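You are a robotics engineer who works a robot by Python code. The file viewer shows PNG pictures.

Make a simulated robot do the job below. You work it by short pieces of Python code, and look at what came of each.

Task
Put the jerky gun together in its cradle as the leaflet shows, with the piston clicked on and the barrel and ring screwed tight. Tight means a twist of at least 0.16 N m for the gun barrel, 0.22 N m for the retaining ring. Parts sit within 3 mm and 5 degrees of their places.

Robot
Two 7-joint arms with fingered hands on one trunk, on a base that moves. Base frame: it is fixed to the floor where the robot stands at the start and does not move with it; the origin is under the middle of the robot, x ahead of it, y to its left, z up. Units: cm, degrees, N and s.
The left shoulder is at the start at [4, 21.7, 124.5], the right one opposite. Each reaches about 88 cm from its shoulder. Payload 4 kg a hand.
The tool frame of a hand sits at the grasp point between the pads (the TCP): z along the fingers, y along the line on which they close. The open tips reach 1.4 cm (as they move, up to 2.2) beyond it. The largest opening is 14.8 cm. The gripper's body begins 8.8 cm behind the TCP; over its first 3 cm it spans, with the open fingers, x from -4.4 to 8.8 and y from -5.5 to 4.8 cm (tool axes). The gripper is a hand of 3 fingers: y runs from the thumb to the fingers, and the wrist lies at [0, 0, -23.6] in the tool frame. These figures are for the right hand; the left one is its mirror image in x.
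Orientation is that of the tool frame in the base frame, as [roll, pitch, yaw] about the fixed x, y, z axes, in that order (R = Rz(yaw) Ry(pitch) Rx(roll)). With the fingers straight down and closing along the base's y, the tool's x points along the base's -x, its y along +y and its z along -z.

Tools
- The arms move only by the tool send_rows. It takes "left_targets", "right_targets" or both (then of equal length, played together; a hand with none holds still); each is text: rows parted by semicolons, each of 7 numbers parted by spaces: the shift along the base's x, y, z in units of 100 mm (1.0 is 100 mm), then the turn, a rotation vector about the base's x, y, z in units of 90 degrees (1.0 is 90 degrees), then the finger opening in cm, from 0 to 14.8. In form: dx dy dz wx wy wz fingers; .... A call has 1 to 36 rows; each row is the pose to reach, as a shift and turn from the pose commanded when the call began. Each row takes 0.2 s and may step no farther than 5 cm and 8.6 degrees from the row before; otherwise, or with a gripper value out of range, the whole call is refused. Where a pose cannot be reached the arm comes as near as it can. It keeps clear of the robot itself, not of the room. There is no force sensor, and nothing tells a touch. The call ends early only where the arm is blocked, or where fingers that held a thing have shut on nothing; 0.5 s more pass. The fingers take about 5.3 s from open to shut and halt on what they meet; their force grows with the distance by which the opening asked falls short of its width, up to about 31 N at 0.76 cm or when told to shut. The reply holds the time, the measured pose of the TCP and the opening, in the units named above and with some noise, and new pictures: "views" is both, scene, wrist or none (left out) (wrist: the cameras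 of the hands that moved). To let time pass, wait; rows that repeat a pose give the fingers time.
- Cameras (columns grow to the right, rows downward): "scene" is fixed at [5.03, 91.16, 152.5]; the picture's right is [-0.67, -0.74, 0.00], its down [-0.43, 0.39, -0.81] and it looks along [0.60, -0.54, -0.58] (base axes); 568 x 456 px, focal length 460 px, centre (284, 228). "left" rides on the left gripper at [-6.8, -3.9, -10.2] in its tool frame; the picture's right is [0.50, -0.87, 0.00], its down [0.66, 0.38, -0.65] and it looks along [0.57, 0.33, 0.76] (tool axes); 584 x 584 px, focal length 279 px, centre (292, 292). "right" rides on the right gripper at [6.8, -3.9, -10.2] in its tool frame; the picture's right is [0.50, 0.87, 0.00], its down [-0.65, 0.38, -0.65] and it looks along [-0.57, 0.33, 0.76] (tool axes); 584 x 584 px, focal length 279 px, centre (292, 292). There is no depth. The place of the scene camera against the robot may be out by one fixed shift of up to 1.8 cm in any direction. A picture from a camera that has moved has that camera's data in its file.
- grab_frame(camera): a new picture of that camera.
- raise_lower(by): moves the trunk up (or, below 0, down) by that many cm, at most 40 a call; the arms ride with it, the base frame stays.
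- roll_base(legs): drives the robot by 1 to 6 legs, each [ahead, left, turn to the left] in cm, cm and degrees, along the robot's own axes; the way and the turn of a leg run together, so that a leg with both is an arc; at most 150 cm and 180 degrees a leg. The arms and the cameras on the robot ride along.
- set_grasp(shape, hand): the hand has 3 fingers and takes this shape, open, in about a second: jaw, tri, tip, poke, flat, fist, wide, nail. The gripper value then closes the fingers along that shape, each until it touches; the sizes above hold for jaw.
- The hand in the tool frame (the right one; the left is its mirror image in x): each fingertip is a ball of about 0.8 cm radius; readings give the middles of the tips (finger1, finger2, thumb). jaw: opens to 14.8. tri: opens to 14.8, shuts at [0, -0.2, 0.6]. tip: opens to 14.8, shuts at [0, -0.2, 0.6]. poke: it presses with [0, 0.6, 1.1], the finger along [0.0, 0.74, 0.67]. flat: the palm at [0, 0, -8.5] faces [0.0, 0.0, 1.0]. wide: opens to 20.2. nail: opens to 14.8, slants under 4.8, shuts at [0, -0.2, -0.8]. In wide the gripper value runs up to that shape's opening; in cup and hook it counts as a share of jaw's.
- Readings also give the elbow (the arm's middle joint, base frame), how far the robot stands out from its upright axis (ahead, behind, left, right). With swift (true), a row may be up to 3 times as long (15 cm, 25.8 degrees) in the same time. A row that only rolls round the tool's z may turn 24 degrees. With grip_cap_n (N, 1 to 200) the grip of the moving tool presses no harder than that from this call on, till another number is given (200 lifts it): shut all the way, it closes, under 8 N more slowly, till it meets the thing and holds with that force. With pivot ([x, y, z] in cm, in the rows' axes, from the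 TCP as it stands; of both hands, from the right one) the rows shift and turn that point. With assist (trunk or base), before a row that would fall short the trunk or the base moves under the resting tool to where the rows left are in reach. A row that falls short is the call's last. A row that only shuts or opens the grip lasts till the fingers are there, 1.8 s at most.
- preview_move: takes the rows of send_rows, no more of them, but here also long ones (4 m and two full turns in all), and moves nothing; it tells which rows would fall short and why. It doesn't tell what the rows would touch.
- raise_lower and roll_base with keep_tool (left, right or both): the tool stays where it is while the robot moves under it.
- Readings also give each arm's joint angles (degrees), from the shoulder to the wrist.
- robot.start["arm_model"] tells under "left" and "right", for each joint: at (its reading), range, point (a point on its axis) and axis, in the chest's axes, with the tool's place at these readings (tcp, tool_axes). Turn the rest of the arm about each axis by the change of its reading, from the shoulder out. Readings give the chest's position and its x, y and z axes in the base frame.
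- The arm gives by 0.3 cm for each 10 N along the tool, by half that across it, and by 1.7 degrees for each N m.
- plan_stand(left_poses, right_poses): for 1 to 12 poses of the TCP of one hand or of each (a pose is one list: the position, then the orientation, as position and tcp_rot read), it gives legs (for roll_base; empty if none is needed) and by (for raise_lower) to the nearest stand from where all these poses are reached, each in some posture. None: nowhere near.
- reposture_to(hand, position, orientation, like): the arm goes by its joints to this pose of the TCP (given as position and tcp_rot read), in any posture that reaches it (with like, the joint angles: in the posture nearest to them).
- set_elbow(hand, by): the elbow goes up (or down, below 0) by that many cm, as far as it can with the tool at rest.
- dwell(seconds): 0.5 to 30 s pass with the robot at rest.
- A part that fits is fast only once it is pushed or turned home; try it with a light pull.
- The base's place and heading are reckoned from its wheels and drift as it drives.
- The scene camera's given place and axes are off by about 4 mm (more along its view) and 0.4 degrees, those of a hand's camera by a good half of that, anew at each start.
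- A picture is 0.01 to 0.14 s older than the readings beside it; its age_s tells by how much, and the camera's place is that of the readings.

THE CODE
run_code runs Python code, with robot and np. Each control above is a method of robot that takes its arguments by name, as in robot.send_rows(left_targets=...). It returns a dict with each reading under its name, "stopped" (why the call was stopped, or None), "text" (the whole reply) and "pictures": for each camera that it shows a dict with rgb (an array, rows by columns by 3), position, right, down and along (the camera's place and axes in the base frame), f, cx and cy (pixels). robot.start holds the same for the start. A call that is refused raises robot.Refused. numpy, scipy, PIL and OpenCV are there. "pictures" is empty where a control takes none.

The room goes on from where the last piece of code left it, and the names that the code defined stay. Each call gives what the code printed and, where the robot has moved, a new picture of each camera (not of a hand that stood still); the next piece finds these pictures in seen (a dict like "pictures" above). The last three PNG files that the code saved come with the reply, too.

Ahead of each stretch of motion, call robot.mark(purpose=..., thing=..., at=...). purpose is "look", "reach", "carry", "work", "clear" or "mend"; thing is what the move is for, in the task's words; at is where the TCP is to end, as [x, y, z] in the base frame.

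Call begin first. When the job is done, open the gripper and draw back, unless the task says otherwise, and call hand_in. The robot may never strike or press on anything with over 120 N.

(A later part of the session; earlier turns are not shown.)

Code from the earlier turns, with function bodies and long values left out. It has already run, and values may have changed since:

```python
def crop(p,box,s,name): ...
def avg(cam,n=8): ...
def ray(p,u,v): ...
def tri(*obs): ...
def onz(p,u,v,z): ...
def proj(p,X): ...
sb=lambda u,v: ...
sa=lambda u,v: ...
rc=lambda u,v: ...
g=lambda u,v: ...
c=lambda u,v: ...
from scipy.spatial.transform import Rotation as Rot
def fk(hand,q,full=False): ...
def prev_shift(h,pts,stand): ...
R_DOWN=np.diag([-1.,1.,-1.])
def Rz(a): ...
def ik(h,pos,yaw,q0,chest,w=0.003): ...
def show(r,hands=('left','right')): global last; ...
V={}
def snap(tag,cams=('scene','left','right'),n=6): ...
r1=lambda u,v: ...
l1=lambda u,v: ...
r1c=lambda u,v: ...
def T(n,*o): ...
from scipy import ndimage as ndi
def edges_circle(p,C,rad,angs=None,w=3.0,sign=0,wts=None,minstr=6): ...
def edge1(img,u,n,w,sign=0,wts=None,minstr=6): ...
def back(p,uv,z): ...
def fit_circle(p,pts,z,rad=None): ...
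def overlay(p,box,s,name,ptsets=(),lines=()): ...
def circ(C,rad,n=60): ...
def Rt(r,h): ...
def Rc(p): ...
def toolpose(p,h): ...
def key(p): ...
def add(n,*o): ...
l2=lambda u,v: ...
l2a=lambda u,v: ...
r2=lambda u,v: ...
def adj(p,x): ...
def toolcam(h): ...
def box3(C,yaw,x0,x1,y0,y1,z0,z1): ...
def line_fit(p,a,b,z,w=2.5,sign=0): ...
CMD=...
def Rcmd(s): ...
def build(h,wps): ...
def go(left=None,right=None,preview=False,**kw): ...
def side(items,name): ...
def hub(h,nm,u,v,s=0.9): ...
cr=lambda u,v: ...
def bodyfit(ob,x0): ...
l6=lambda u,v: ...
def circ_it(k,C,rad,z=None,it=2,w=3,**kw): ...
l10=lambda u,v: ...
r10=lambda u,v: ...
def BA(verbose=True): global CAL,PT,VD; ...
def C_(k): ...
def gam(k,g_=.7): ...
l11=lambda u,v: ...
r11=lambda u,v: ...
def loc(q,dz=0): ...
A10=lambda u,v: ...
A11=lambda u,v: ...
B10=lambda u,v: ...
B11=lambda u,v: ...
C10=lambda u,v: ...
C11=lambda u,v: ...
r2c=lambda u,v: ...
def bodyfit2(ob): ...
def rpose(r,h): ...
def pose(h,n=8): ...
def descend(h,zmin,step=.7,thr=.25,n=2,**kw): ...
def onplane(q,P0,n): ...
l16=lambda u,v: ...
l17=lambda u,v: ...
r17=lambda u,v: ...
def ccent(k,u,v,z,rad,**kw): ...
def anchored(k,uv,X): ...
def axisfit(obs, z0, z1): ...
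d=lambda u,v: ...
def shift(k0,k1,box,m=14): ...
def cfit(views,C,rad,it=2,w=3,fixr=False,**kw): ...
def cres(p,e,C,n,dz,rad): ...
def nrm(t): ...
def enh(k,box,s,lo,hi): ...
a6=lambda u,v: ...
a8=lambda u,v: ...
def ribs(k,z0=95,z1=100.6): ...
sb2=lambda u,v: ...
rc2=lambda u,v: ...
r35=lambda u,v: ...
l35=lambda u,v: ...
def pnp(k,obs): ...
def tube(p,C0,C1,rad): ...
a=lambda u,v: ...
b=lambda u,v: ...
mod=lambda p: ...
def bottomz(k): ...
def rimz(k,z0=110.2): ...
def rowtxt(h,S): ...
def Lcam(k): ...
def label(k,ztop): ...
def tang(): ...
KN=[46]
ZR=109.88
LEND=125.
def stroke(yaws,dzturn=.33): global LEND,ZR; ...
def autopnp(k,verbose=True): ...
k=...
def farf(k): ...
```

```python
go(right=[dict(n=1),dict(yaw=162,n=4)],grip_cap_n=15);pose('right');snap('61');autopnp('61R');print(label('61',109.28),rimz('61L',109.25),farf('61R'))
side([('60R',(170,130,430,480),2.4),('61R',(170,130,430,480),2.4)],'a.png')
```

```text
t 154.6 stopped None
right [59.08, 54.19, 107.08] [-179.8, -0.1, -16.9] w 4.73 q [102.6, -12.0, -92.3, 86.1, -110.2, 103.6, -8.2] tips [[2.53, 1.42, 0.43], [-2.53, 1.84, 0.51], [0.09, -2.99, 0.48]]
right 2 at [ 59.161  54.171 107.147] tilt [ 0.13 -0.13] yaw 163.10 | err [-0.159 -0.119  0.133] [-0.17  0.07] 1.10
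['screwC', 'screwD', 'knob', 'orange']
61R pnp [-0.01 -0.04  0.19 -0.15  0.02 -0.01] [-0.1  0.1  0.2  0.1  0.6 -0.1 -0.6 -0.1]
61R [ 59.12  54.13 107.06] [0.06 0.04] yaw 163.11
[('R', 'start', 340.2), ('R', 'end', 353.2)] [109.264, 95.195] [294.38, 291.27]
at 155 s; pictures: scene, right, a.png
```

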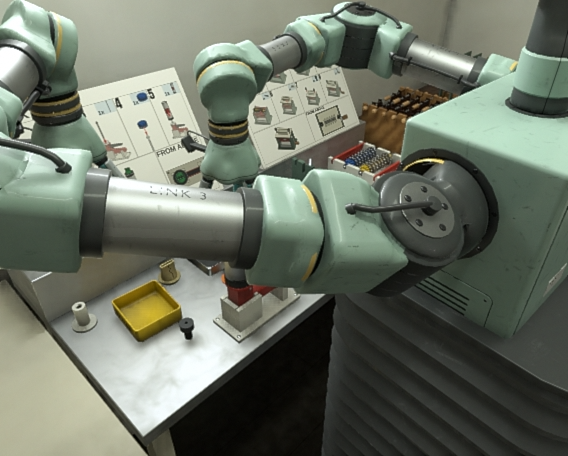

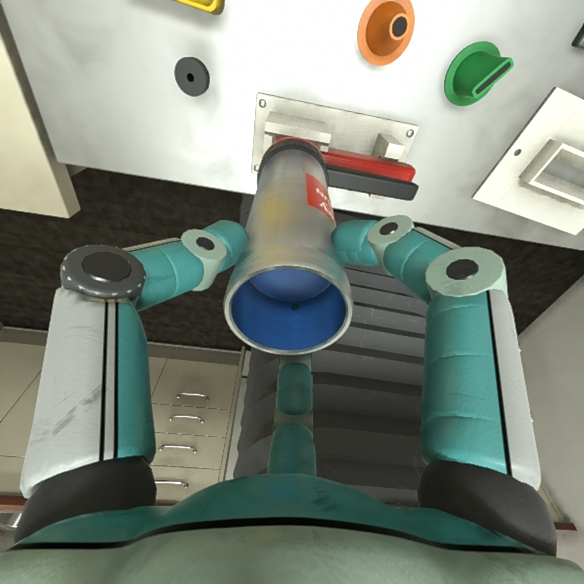

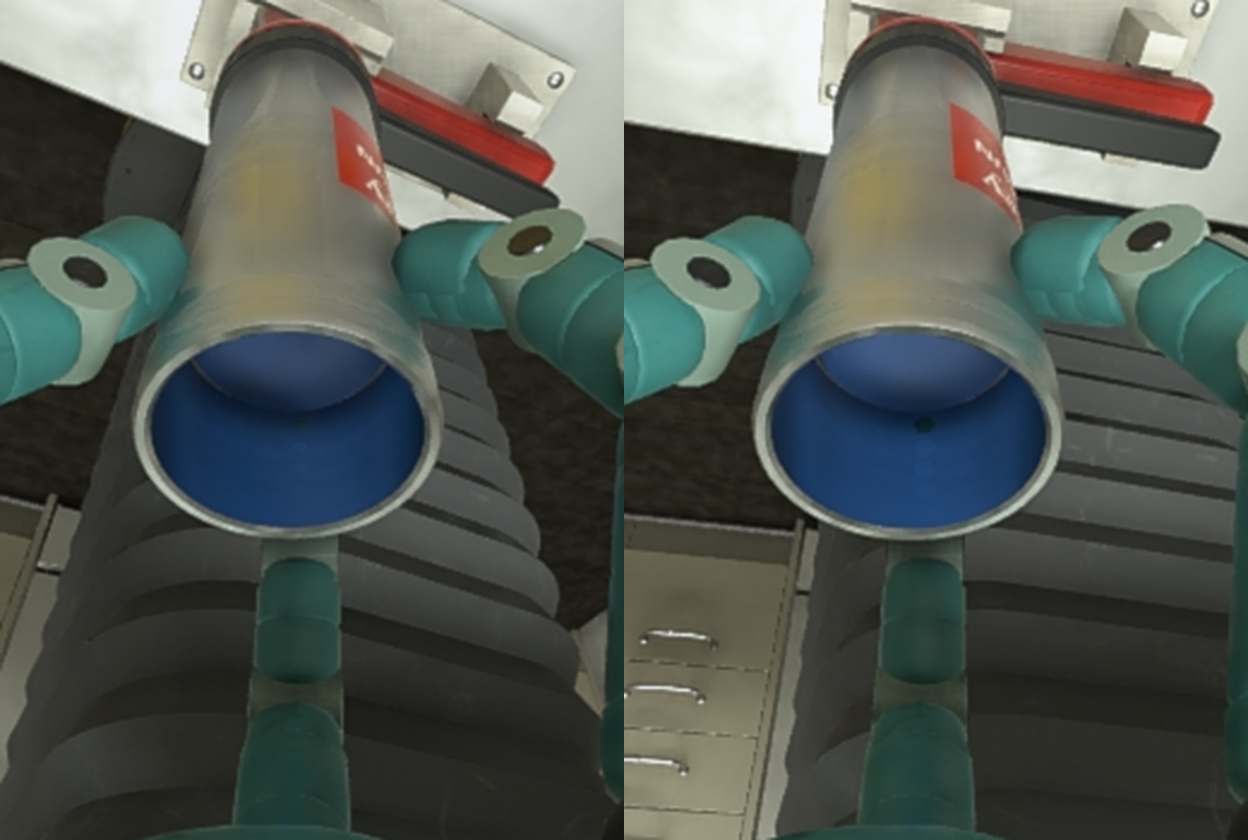

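```python
side([('61R',(435,30,525,115),8),('60R',(430,85,510,165),8)],'a.png')
side([('10L',(460,130,560,210),7),('49R',(122,160,185,222),10)],'b.png')
side([('1R',(242,162,286,206),14),('0S',(252,238,286,274),17)],'c.png')
autopnp('49R');
```

```text
['screwA', 'screwB', 'knob']
49R pnp [-0.05 -0.12  0.07  0.13 -0.05 -0.04] [-0.2 -0.2  0.4  0.1 -0.4 -0.2]
49R [ 59.21  54.22 107.4 ] [-0.11 -0.1 ] yaw 344.18
at 155 s; pictures: a.png, b.png, c.png
```

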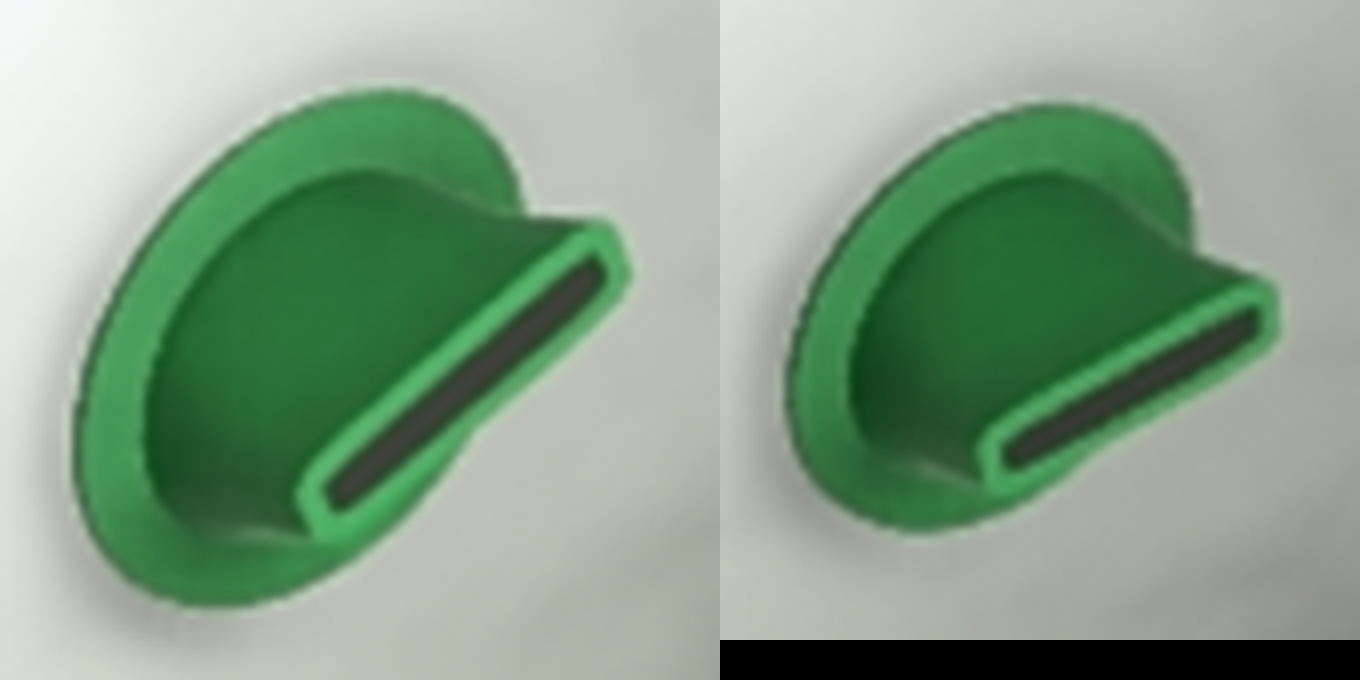

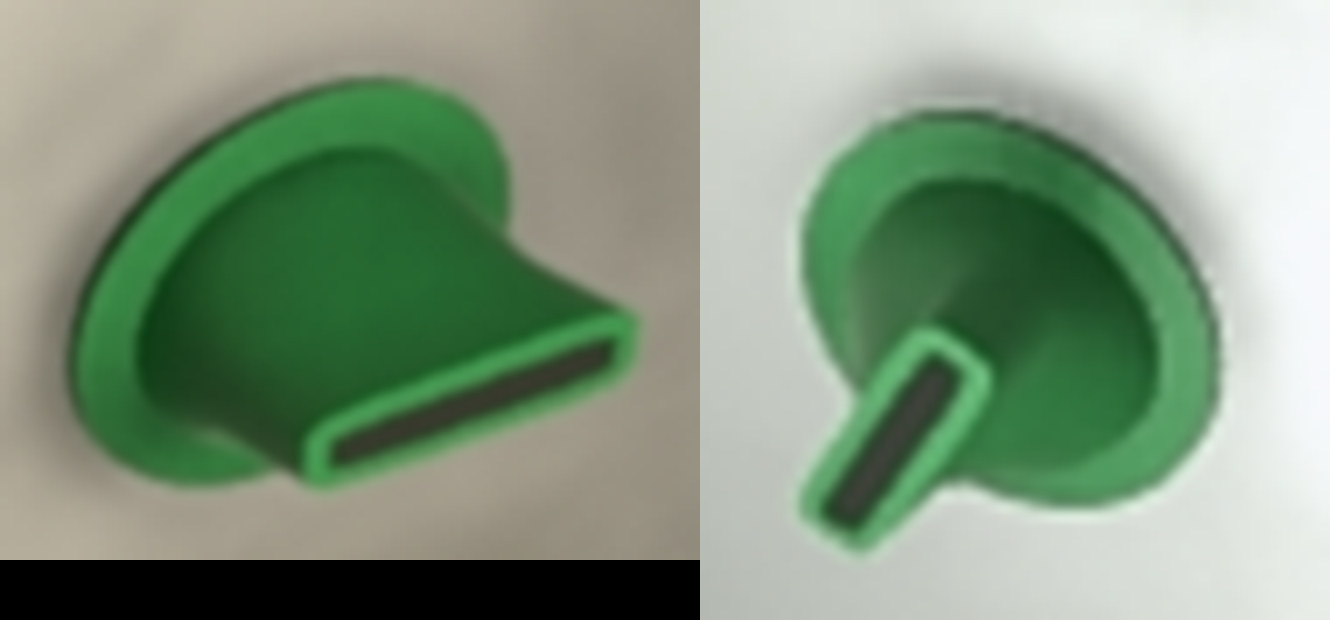

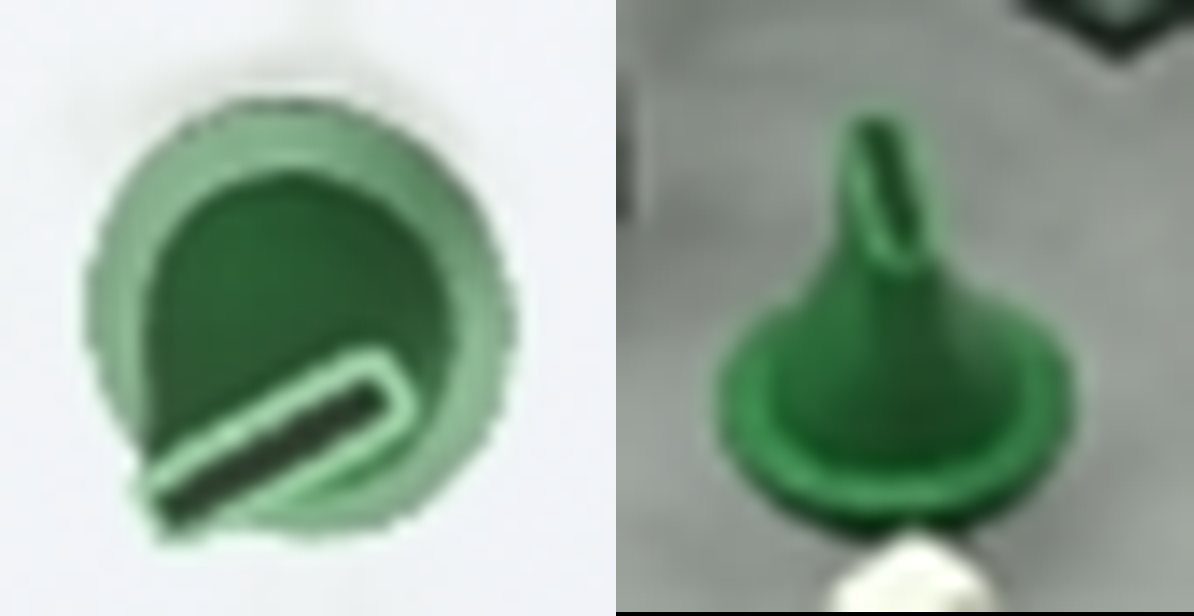

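```python
q61=lambda u,v:(C_('61R'),435+u/8,30+v/8);q60=lambda u,v:(C_('60R'),430+(u-720)/8,85+v/8);q10=lambda u,v:(C_('10L'),460+u/7,130+v/7);q49=lambda u,v:(C_('49R'),122+(u-700)/10,160+v/10);q1=lambda u,v:(C_('1R'),242+u/14,162+v/14)
e1=tri(q61(330,503),q60(1003,463),q10(328,453),q49(951,356),q1(386,392));e2=tri(q61(603,262),q60(1260,317),q10(616,345),q49(834,524),q1(160,513));print(e1,e2)
NC=(e1[0]+e2[0])/2;d=e1[0]-e2[0];NA=np.degrees(np.arctan2(d[1],d[0]));print(NC,NA,np.linalg.norm(d))
for q,pts in[(q49,[(927,322),(995,374),(862,555),(797,508)]),(q61,[(294,490),(322,543),(634,275),(603,215)]),(q10,[(304,435),(310,490),(636,372),(632,308)])]:
    print([(Rz(NA).T@(onz(*q(*a),NC[2])-NC))[:2].round(2).tolist() for a in pts])
xn,En=cfit([(C_('61R'),np.arange(20,230,6)),(C_('49R'),np.arange(10,290,6)),(C_('1R'),np.arange(40,320,6))],[69.05,38.65,82.6],2.5,w=2,sign=1);
xc,En=cfit([(C_('61R'),np.arange(50,170,6)),(C_('49R'),np.arange(60,210,6)),(C_('1R'),np.arange(100,260,6)),(C_('10L'),np.arange(50,150,6))],xn[:3],1.8,w=2,sign=1,wts=[0,1,0]);
n_=Rz(NA)[:,0]
for uv in [(840,180),(838,240),(822,275),(800,300),(930,180),(937,260),(970,298)]:
    print((Rz(NA).T@(onplane(('0S',252+(uv[0]-616)/17,238+uv[1]/17),NC,n_)-NC)).round(2))
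n_=Rz(NA)[:,1]
for uv in [(620,308),(560,278),(520,250),(470,205),(410,160),(300,478),(255,452),(215,432)]:
    print((Rz(NA).T@(onplane(('10L',460+uv[0]/7,130+uv[1]/7),NC,n_)-NC)).round(2))
```

```text
(array([67.8 , 39.38, 86.5 ]), [0.02, 0.01, 0.03, 0.02, 0.03]) (array([70.28, 37.88, 86.44]), [0.03, 0.03, 0.04, 0.04, 0.01])
[69.04 38.63 86.47] 148.83282735389778 2.8989653326661253
[[1.62, 0.4], [1.61, -0.43], [-1.61, -0.4], [-1.59, 0.42]]
[[1.65, -0.38], [1.64, 0.32], [-1.64, 0.31], [-1.58, -0.44]]
[[1.73, -0.35], [1.65, 0.4], [-1.62, 0.44], [-1.5, -0.38]]
circle [69.047 38.623 82.647  2.511] [35, 47, 47] 0.025
circle [69.035 38.638 82.88   1.775] [20, 25, 27, 17] 0.016
[-0.   -0.65 -0.03]
[ 0.   -0.7  -1.05]
[ 0.   -0.93 -1.61]
[ 0.   -1.24 -2.  ]
[-0.    0.56 -0.21]
[-0.    0.64 -1.6 ]
[ 0.    1.09 -2.33]
[-1.82 -0.   -0.65]
[-1.83  0.   -1.68]
[-1.94  0.   -2.58]
[-2.21 -0.   -4.  ]
[-2.44  0.   -5.65]
[1.91 0.   0.28]
[ 1.96  0.   -0.54]
[ 2.04 -0.   -1.25]
at 155 s; pictures: none, as the robot has not moved
```

```python
robot.mark(purpose='clear',thing='gun barrel',at=[59.2,54.1,112.3])
go(right=[dict(w=6.2,n=1),dict(z=112.3,n=3)]);snap('62');autopnp('62R')
xb,E_=cfit([(C_('62R'),None),(Lcam('62L'),None)],[59.17,54.12,109.27],2.28,w=3,sign=1,wts=[1,0,0]);print(label('62',109.27))
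robot.mark(purpose='reach',thing='green nozzle',at=[69.9,38.11,86.45])
wr=[dict(p=[61.8,50.5,112.3],w=5.7,yaw=165,tilt=[0.1,-.1],n=2),dict(p=[65.2,45.2,109.5],w=5.1,yaw=168,n=2),dict(p=[69.3,39.2,97],w=3.9,yaw=175,n=4),dict(p=[69.95,38.3,91.5],w=3.3,yaw=178,n=2),dict(p=[70.0,38.22,89.0],w=2.8,yaw=178.5,n=2)]
go(right=wr,preview=True);go(right=wr);pose('right');snap('63')
crop(V['63R'],(190,130,400,340),5,'a.png')
side([('62R',(215,100,385,330),4),('62L',(300,230,460,460),4)],'b.png')
```

```text
t 156.7 stopped None
right [59.28, 53.99, 112.3] [-179.7, 0.1, -17.8] w 6.32 q [108.4, -11.7, -89.5, 83.6, -106.3, 107.4, -11.5] tips [[3.36, 2.03, 0.53], [-3.43, 2.07, 0.52], [0.0, -3.92, 0.49]]
['screwA', 'screwC', 'screwD', 'knob', 'orange']
62R pnp [ 0.08 -0.    0.16 -0.13  0.08  0.15] [-0.1 -0.5 -0.1  0.2  0.1 -0.   0.6  0.2 -0.2  0.1]
62R [ 59.27  54.12 112.27] [-0.12  0.11] yaw 162.21
circle [ 59.195  54.155 109.208   2.234] [51, 56] 0.045
[('R', 'start', 343.3), ('R', 'end', 349.3)]
12 rows every row is in reach
right fingertips at the last pose, as now bent (base frame): [[73.2, 36.0, 88.5], [66.4, 36.1, 88.6], [70.0, 42.0, 88.6]]
t 159.8 stopped None
right [69.74, 38.03, 89.02] [179.9, -0.2, -1.5] w 2.85 q [85.9, 9.2, -106.1, 87.2, -119.1, 86.6, -34.7] tips [[1.91, 1.0, 0.6], [-1.86, 0.98, 0.62], [-0.05, -2.27, 0.56]]
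right 2 at [69.837 38.109 88.978] tilt [-0.06 -0.2 ] yaw 178.49 | err [-0.163 -0.111 -0.022] [-0.16 -0.1 ] -0.01
at 160 s; pictures: scene, right, a.png, b.png
```

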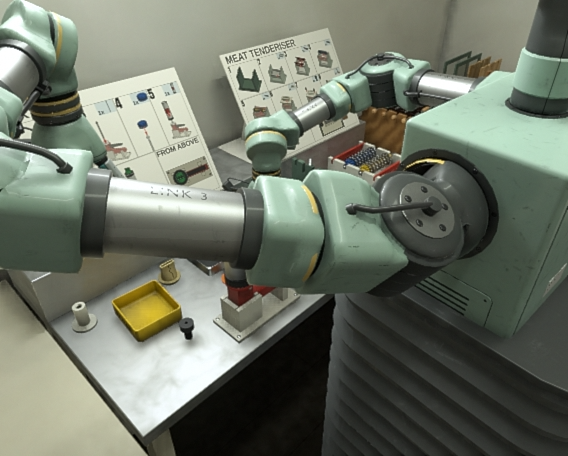

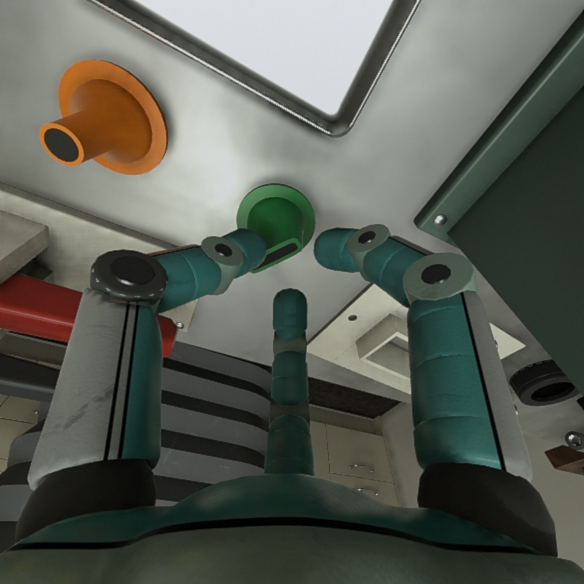

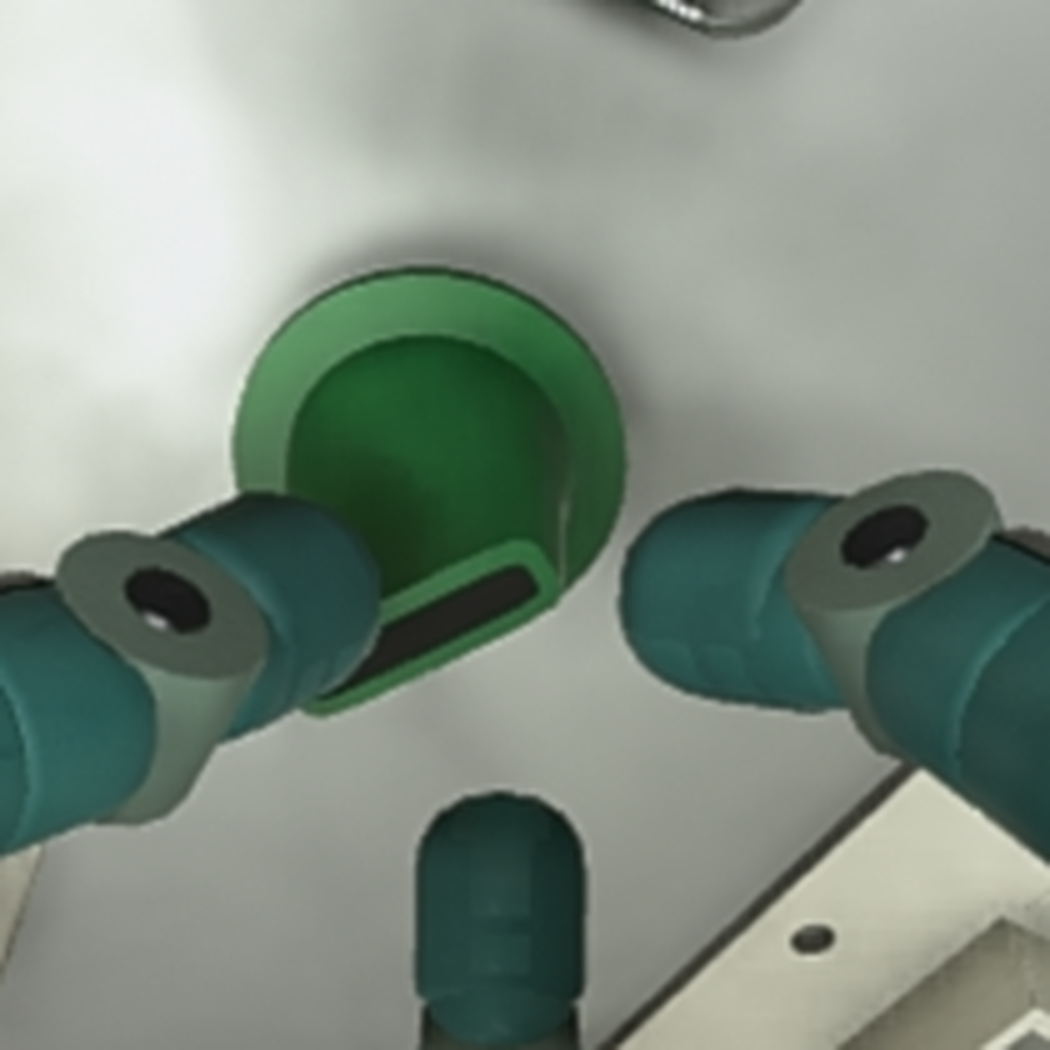

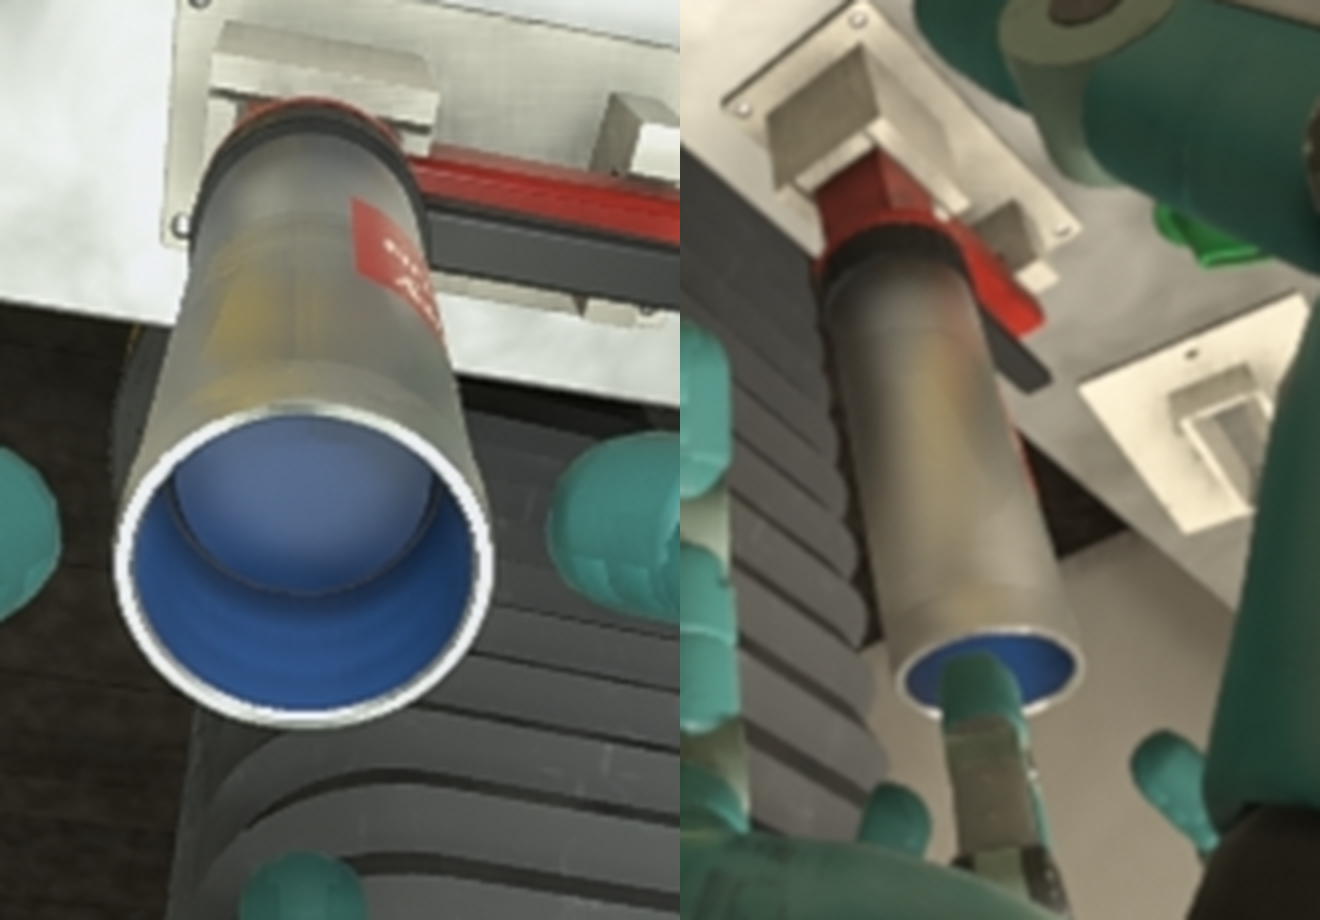

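```python
p=C_('63R');tp=toolpose(V['63R'],'right')[0]
ec=onz(p,190+534/5,130+581/5,86.47);print('slot end rel. TCP (blade axes)',(Rz(NA).T@(ec-tp)).round(2))
e,f=circ_it('63R',[69.04,38.63,82.88],1.775,angs=np.arange(-20,100,5),sign=1,wts=[0,1,0]);print(f,(Rz(NA).T@(np.r_[f[0][:2],0]-tp)).round(2))
off=Rz(NA).T@(ec-tp)-[-.45,0,0];off[2]=0;dd=Rz(NA)@off;print(dd)
assert np.linalg.norm(dd)<.3
go(right=[dict(d=[dd[0],dd[1],-1.0],n=2),dict(z=86.47,w=2.2,n=3)],grip_cap_n=9);pose('right');snap('64',('right',))
crop(V['64R'],(190,160,400,370),5,'a.png')
```

```text
slot end rel. TCP (blade axes) [-0.41 -0.01 -2.47]
(array([69.114, 38.797,  1.802]), 0.003, 24) [  1.02  -0.1  -88.94]
[-0.02987544  0.03448393  0.        ]
t 161.4 stopped None
right [69.94, 38.1, 86.68] [179.9, -0.2, -1.5] w 2.29 q [83.3, 8.6, -107.1, 85.2, -120.2, 84.6, -34.6] tips [[1.46, 0.75, 0.53], [-1.52, 0.93, 0.57], [0.0, -1.87, 0.57]]
right 2 at [69.943 38.142 86.62 ] tilt [-0.03 -0.13] yaw 178.47 | err [-0.027 -0.113  0.15 ] [-0.13 -0.03] -0.03
at 161 s; pictures: scene, right, a.png
```

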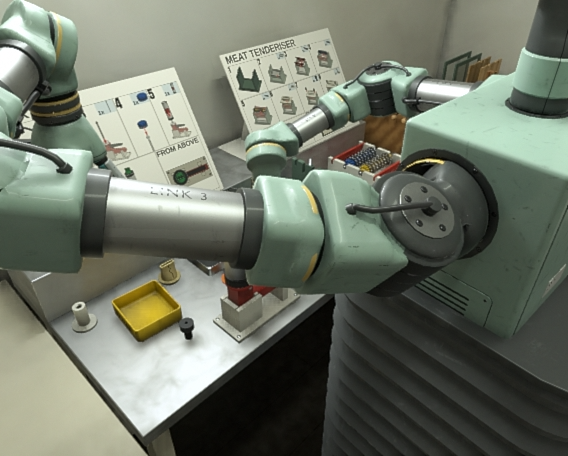

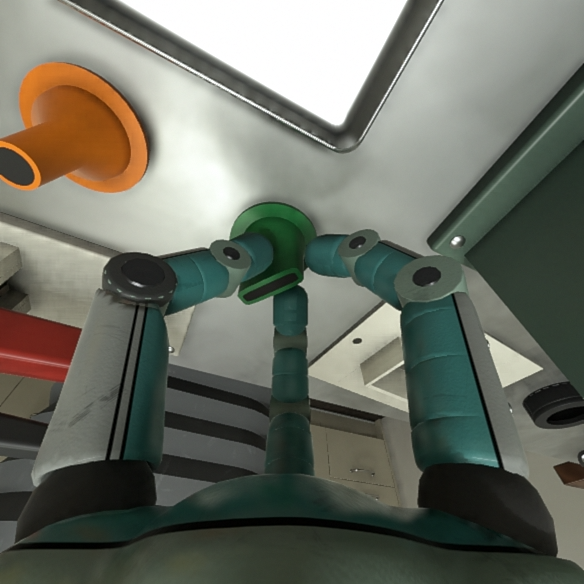

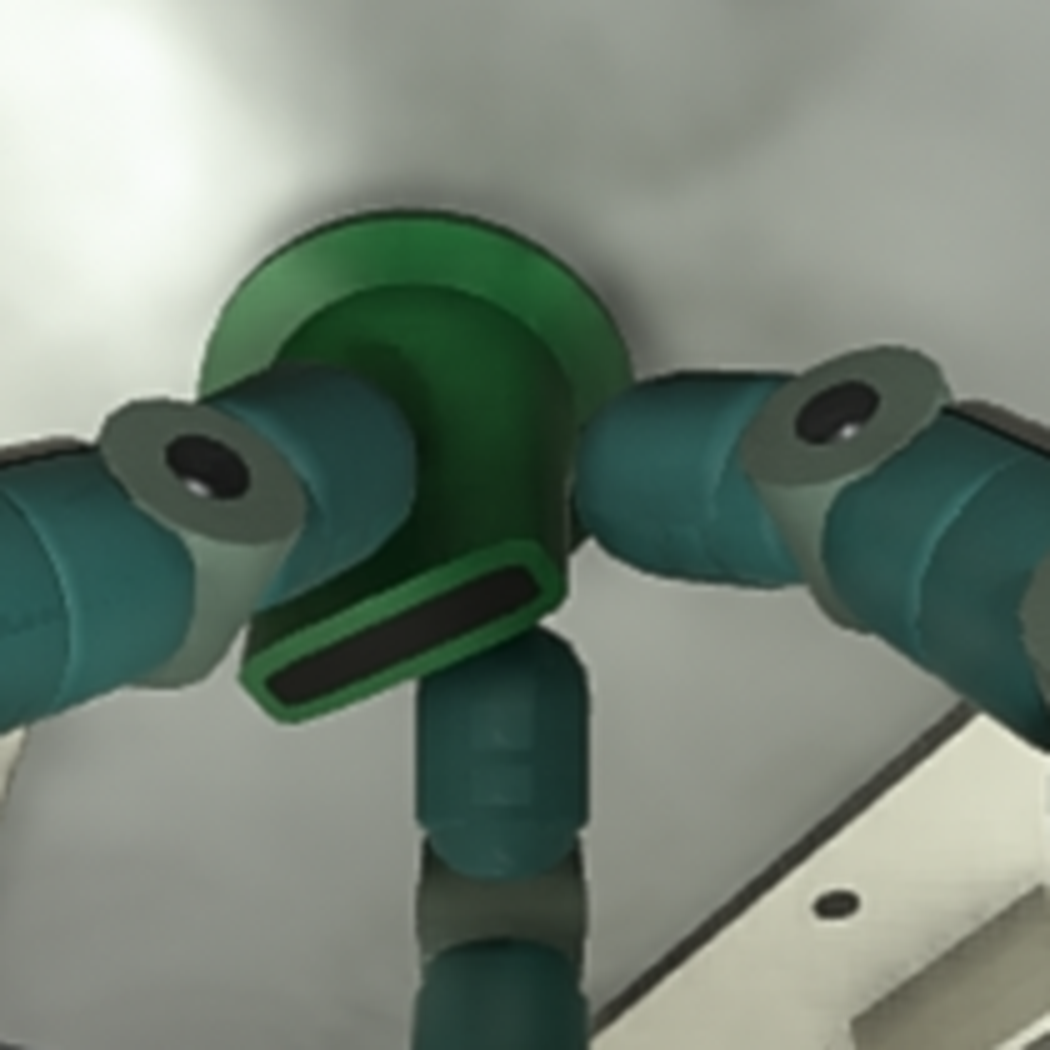

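```python
go(right=[dict(z=86.35,w=1.9,n=1),dict(w=.3,n=5),dict(n=1)]);pose('right');snap('65',('right',));s=shift('64R','65R',(238,266,303,305),12);print(s)
if max(abs(s[0]),abs(s[1]))<6:
    robot.mark(purpose='carry',thing='green nozzle',at=[59.25,53.15,113.2])
    go(right=[dict(d=[0,0,.7],n=1),dict(d=[0,0,2.3],n=2)]);pose('right')
snap('66',('right',))
side([('64R',(215,190,345,330),4),('65R',(215,190,345,330),4),('66R',(215,190,345,330),4)],'a.png')
```

```text
t 163.4 stopped None
right [69.87, 37.93, 86.46] [179.9, -0.1, -1.5] w 1.75 q [83.2, 8.6, -107.2, 85.0, -120.3, 84.5, -34.6] tips [[1.0, 0.5, 0.3], [-1.14, 0.56, 0.4], [-0.01, -1.4, 0.46]]
right 2 at [69.869 38.085 86.427] tilt [-0.12 -0.11] yaw 178.48 | err [-0.101 -0.169  0.077] [-0.22 -0.01] -0.02
(-1.64, 3.06, 0.8)
t 164.6 stopped None
right [69.69, 38.12, 89.37] [179.9, -0.2, -1.5] w 1.75 q [86.3, 9.3, -106.2, 87.6, -118.7, 86.7, -34.5] tips [[0.95, 0.53, 0.32], [-1.14, 0.56, 0.4], [-0.01, -1.4, 0.46]]
right 2 at [69.772 38.176 89.406] tilt [-0.06 -0.14] yaw 178.51 | err [-0.198 -0.079  0.056] [-0.16 -0.04] 0.01
at 165 s; pictures: scene, right, a.png
```

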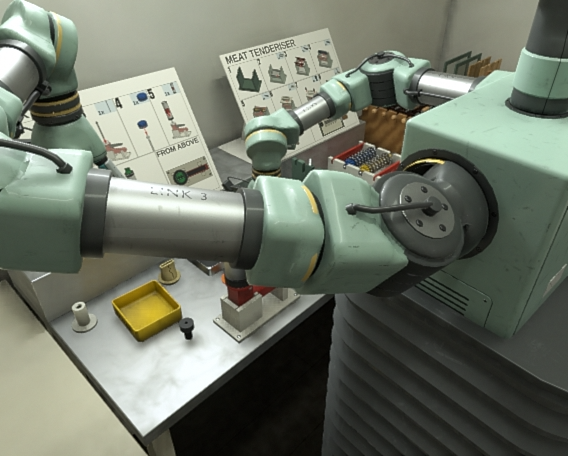

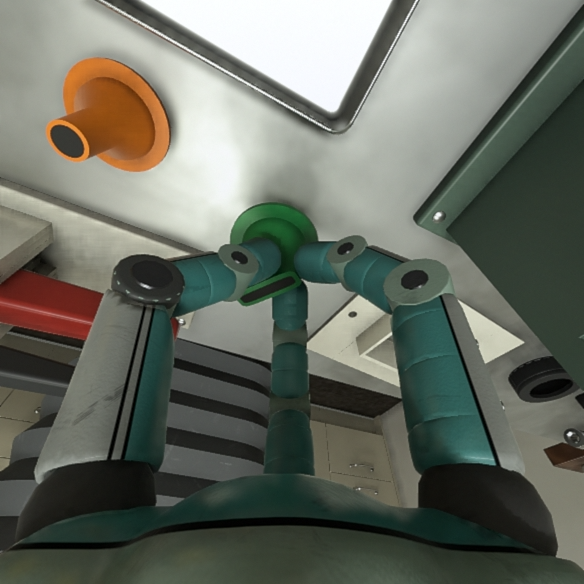

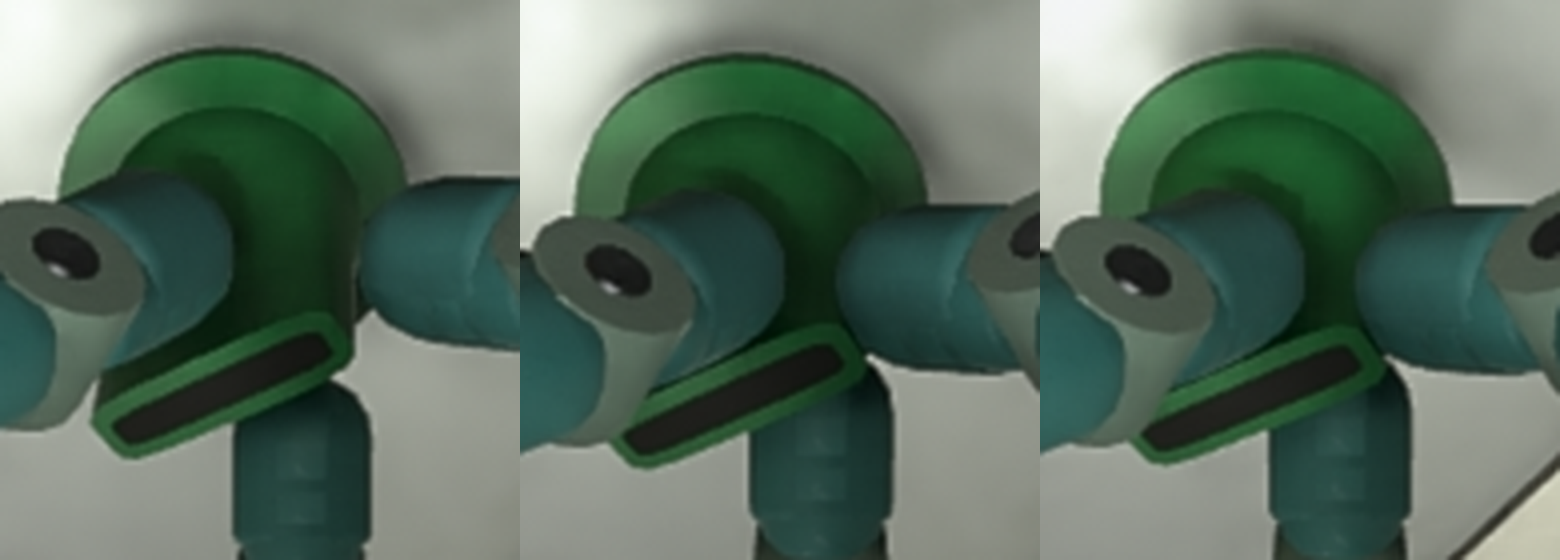

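```python
wr=[dict(p=[69.3,39,97],yaw=166,n=2),dict(p=[66.5,43,109],yaw=146,n=4),dict(p=[63.6,47,114.5],yaw=135,n=2),dict(p=[60.5,51.6,115.6],yaw=127,n=2),dict(p=[59.37,53.28,114.6],yaw=124,n=2)]
go(right=wr,preview=True);go(right=wr);pose('right');snap('67');autopnp('67R')
side([('67R',(205,130,365,330),5),('67L',(335,350,435,470),8)],'a.png')
```

```text
12 rows every row is in reach
right fingertips at the last pose, as now bent (base frame): [[59.3, 52.1, 114.4], [58.1, 53.7, 114.3], [60.4, 53.9, 114.3]]
t 167.5 stopped None
right [59.24, 53.25, 114.67] [-180.0, 0.2, -56.1] w 1.72 q [108.9, -10.4, -86.0, 83.9, -108.7, 112.6, 24.2] tips [[1.03, 0.48, 0.3], [-1.14, 0.56, 0.4], [-0.01, -1.4, 0.46]]
right 2 at [ 59.244  53.292 114.595] tilt [0.14 0.03] yaw 124.00 | err [-0.126  0.012 -0.005] [0.04 0.13] 0.00
['screwC', 'screwD', 'knob']
67R pnp [ 0.12  0.02  0.02 -0.07  0.16  0.2 ] [ 0.2  0.2  0.1  0.2  0.  -0.3]
67R [ 59.14  53.22 114.52] [-0.08  0.11] yaw 124.06
at 168 s; pictures: scene, right, a.png
```

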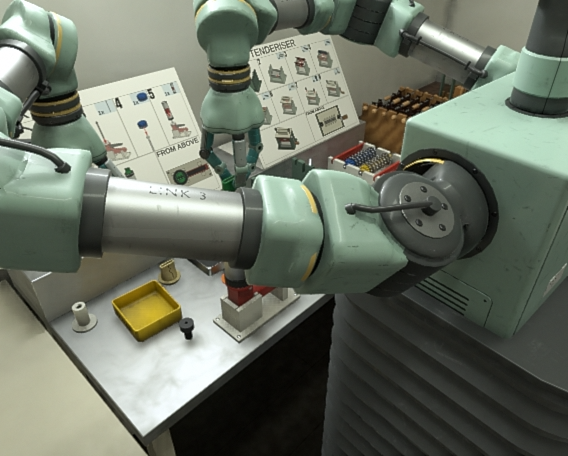

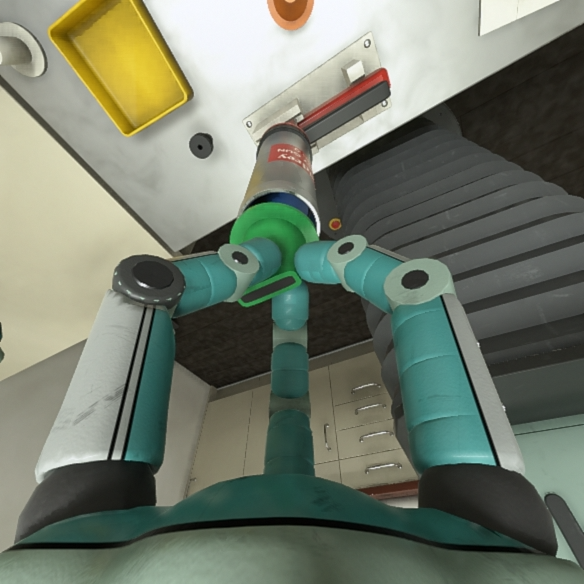

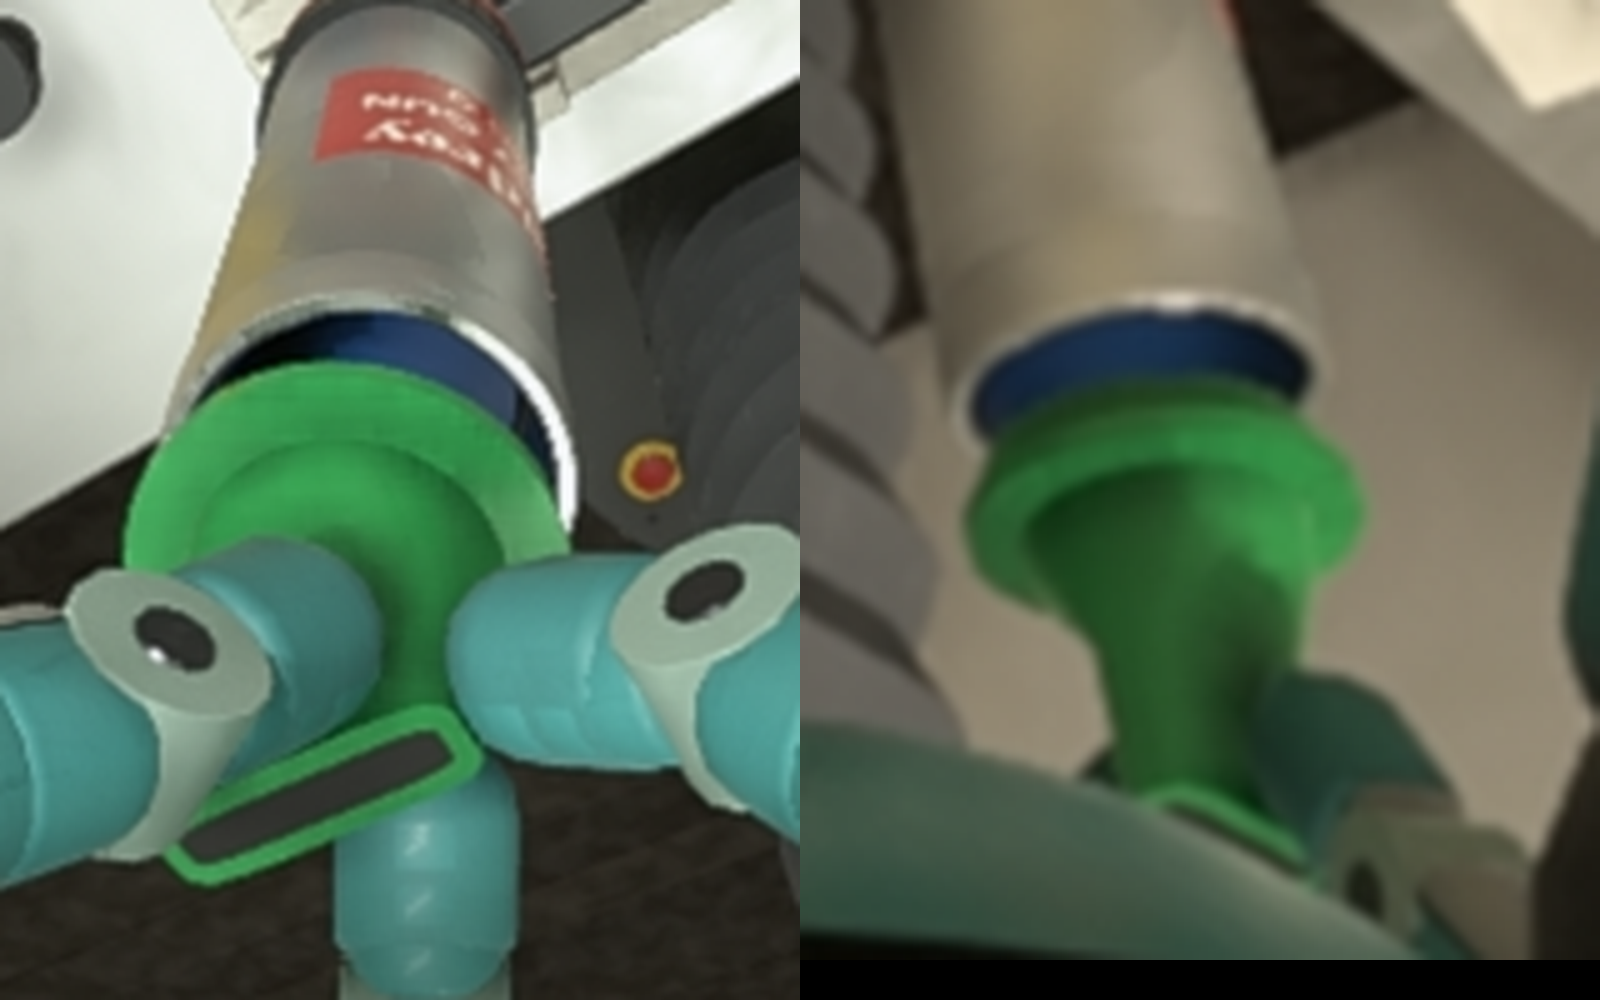

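```python
pR=C_('67R');pL=Lcam('67L')
xb,Eb=cfit([(pR,np.arange(-105,15,5)),(pL,np.arange(-15,155,5))],[59.18,54.14,109.2],2.26,w=3,sign=1,wts=[1,0,0])
xn,En=cfit([(pR,np.r_[-110:-70:5,20:60:5]),(pL,np.r_[-50:5:5,135:190:5])],[59.18,54.14,110.9],2.5,w=5,sign=-1,wts=[-.7,.7,-.2])
xc,Ec=cfit([(pR,np.arange(-100,30,5)),(pL,np.arange(60,150,5))],[59.18,54.14,111.05],1.78,w=3,sign=1,wts=[0,1,0],minstr=3)
print('slot',line_fit(pR,(205+225/5,130+852/5),(205+430/5,130+772/5),114.6,w=2,sign=0),line_fit(pR,(205+200/5,130+818/5),(205+410/5,130+734/5),114.6,w=2,sign=0))
print('trigger',line_fit(pR,(318,143),(386,102),91.7))
overlay(V['67R'],(215,170,335,280),8,'a.png',[Eb[0],En[0],Ec[0]]);overlay(V['67L'],(345,375,415,440),13,'b.png',[Eb[1],En[1],Ec[1]])
```

```text
circle [ 59.105  53.985 109.128   2.254] [23, 34] 0.016
circle [ 59.104  54.24  111.005   2.493] [13, 22] 0.035
circle [ 59.113  54.25  110.987   1.764] [24, 18] 0.01
slot (array([58.769, 54.396]), np.float64(2.75), 0.006, 25) (array([59.308, 54.361]), np.float64(2.8), 0.006, 25)
trigger (array([58.809, 46.526]), np.float64(3.49), 0.006, 23)
at 168 s; pictures: a.png, b.png
```

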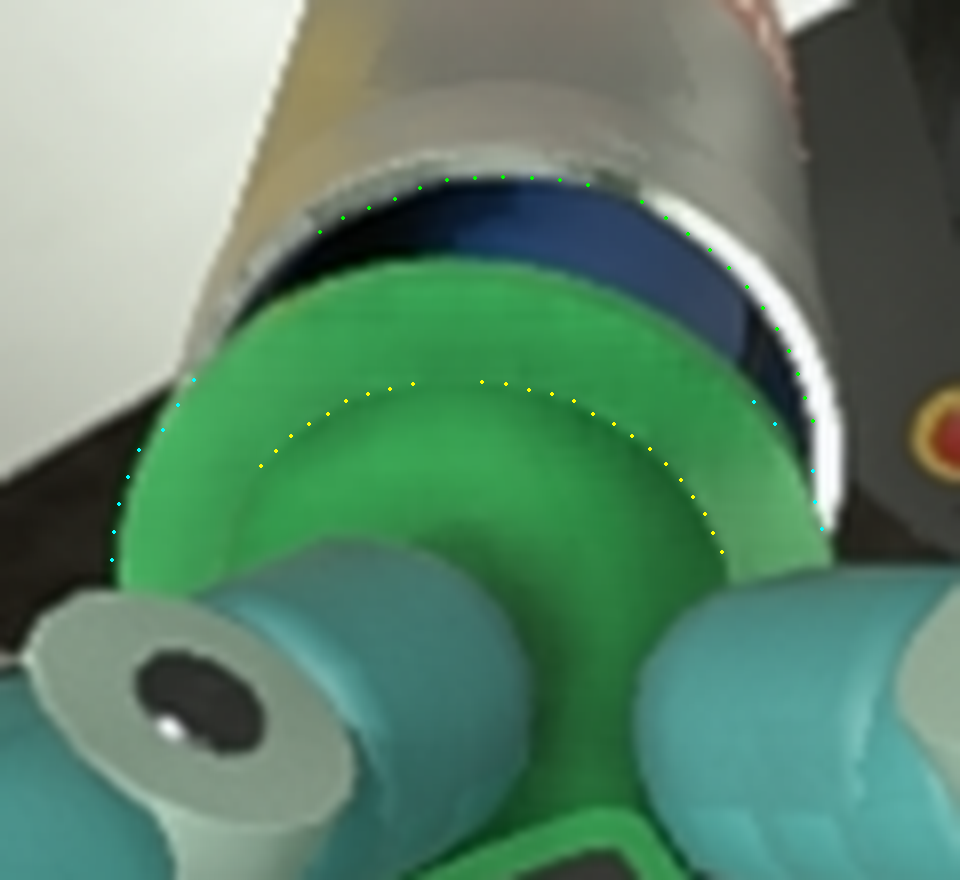

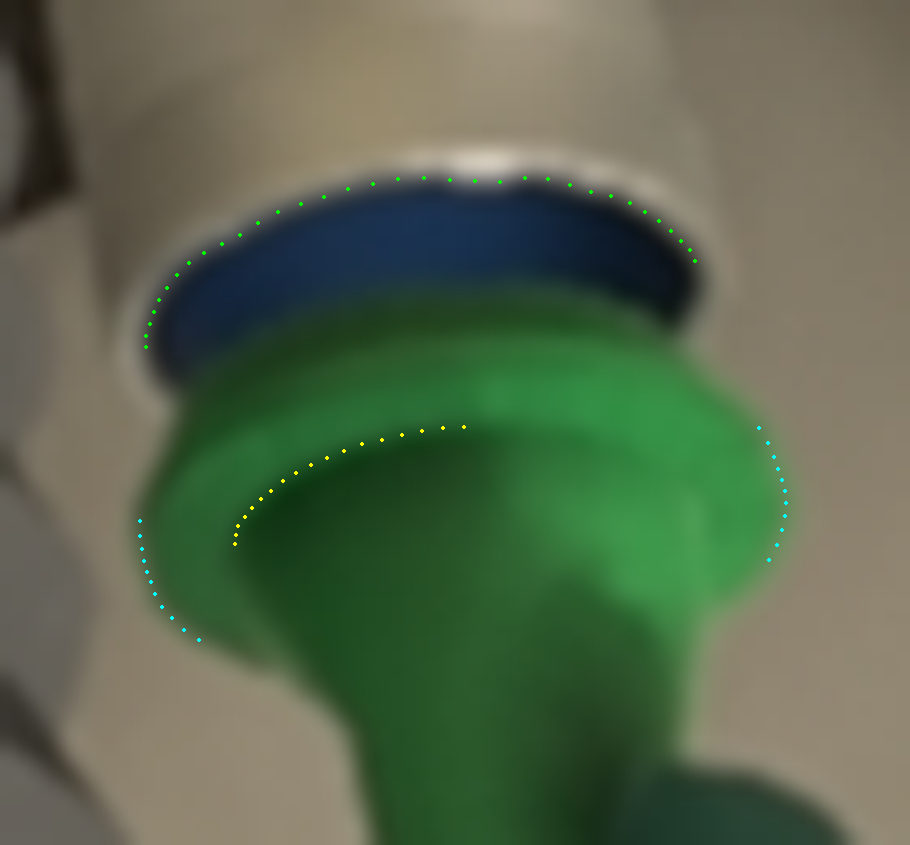

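```python
go(right=[dict(d=[.03,-.26,-.45],yaw=125.6,n=2),dict(z=113.35,n=3)]);p,t,y=pose('right');snap('68');s=shift('67R','68R',(238,268,303,308),8);print(s)
if p[2]-113.35<.25 and abs(s[1])<1:
    go(right=[dict(z=112.85,n=2)]);pose('right')
snap('69');print(shift('67R','69R',(238,268,303,308),8))
side([('68R',(215,170,335,320),6),('69R',(215,170,335,320),6)],'a.png');side([('68L',(340,360,420,450),9),('69L',(340,360,420,450),9)],'b.png')
```

```text
t 168.9 stopped None
right [59.27, 52.88, 113.33] [-179.9, 0.1, -54.4] w 1.79 q [107.6, -9.8, -86.7, 85.4, -109.2, 111.4, 23.9] tips [[1.05, 0.5, 0.48], [-1.03, 0.57, 0.43], [-0.01, -1.4, 0.46]]
right 2 at [ 59.327  52.951 113.327] tilt [0.16 0.  ] yaw 125.60 | err [-0.073 -0.069 -0.023] [0.06 0.1 ] 0.00
(0.31, 0.88, 0.96)
t 169.6 stopped None
right [59.31, 52.79, 113.0] [-179.9, 0.1, -54.4] w 1.8 q [107.2, -9.8, -86.9, 85.7, -109.4, 111.1, 24.3] tips [[1.05, 0.5, 0.48], [-1.03, 0.57, 0.43], [-0.01, -1.4, 0.46]]
right 2 at [ 59.317  52.85  113.013] tilt [0.09 0.04] yaw 125.58 | err [-0.083 -0.17   0.163] [-0.01  0.14] -0.02
(0.68, 0.89, 0.95)
at 170 s; pictures: scene, right, a.png, b.png
```

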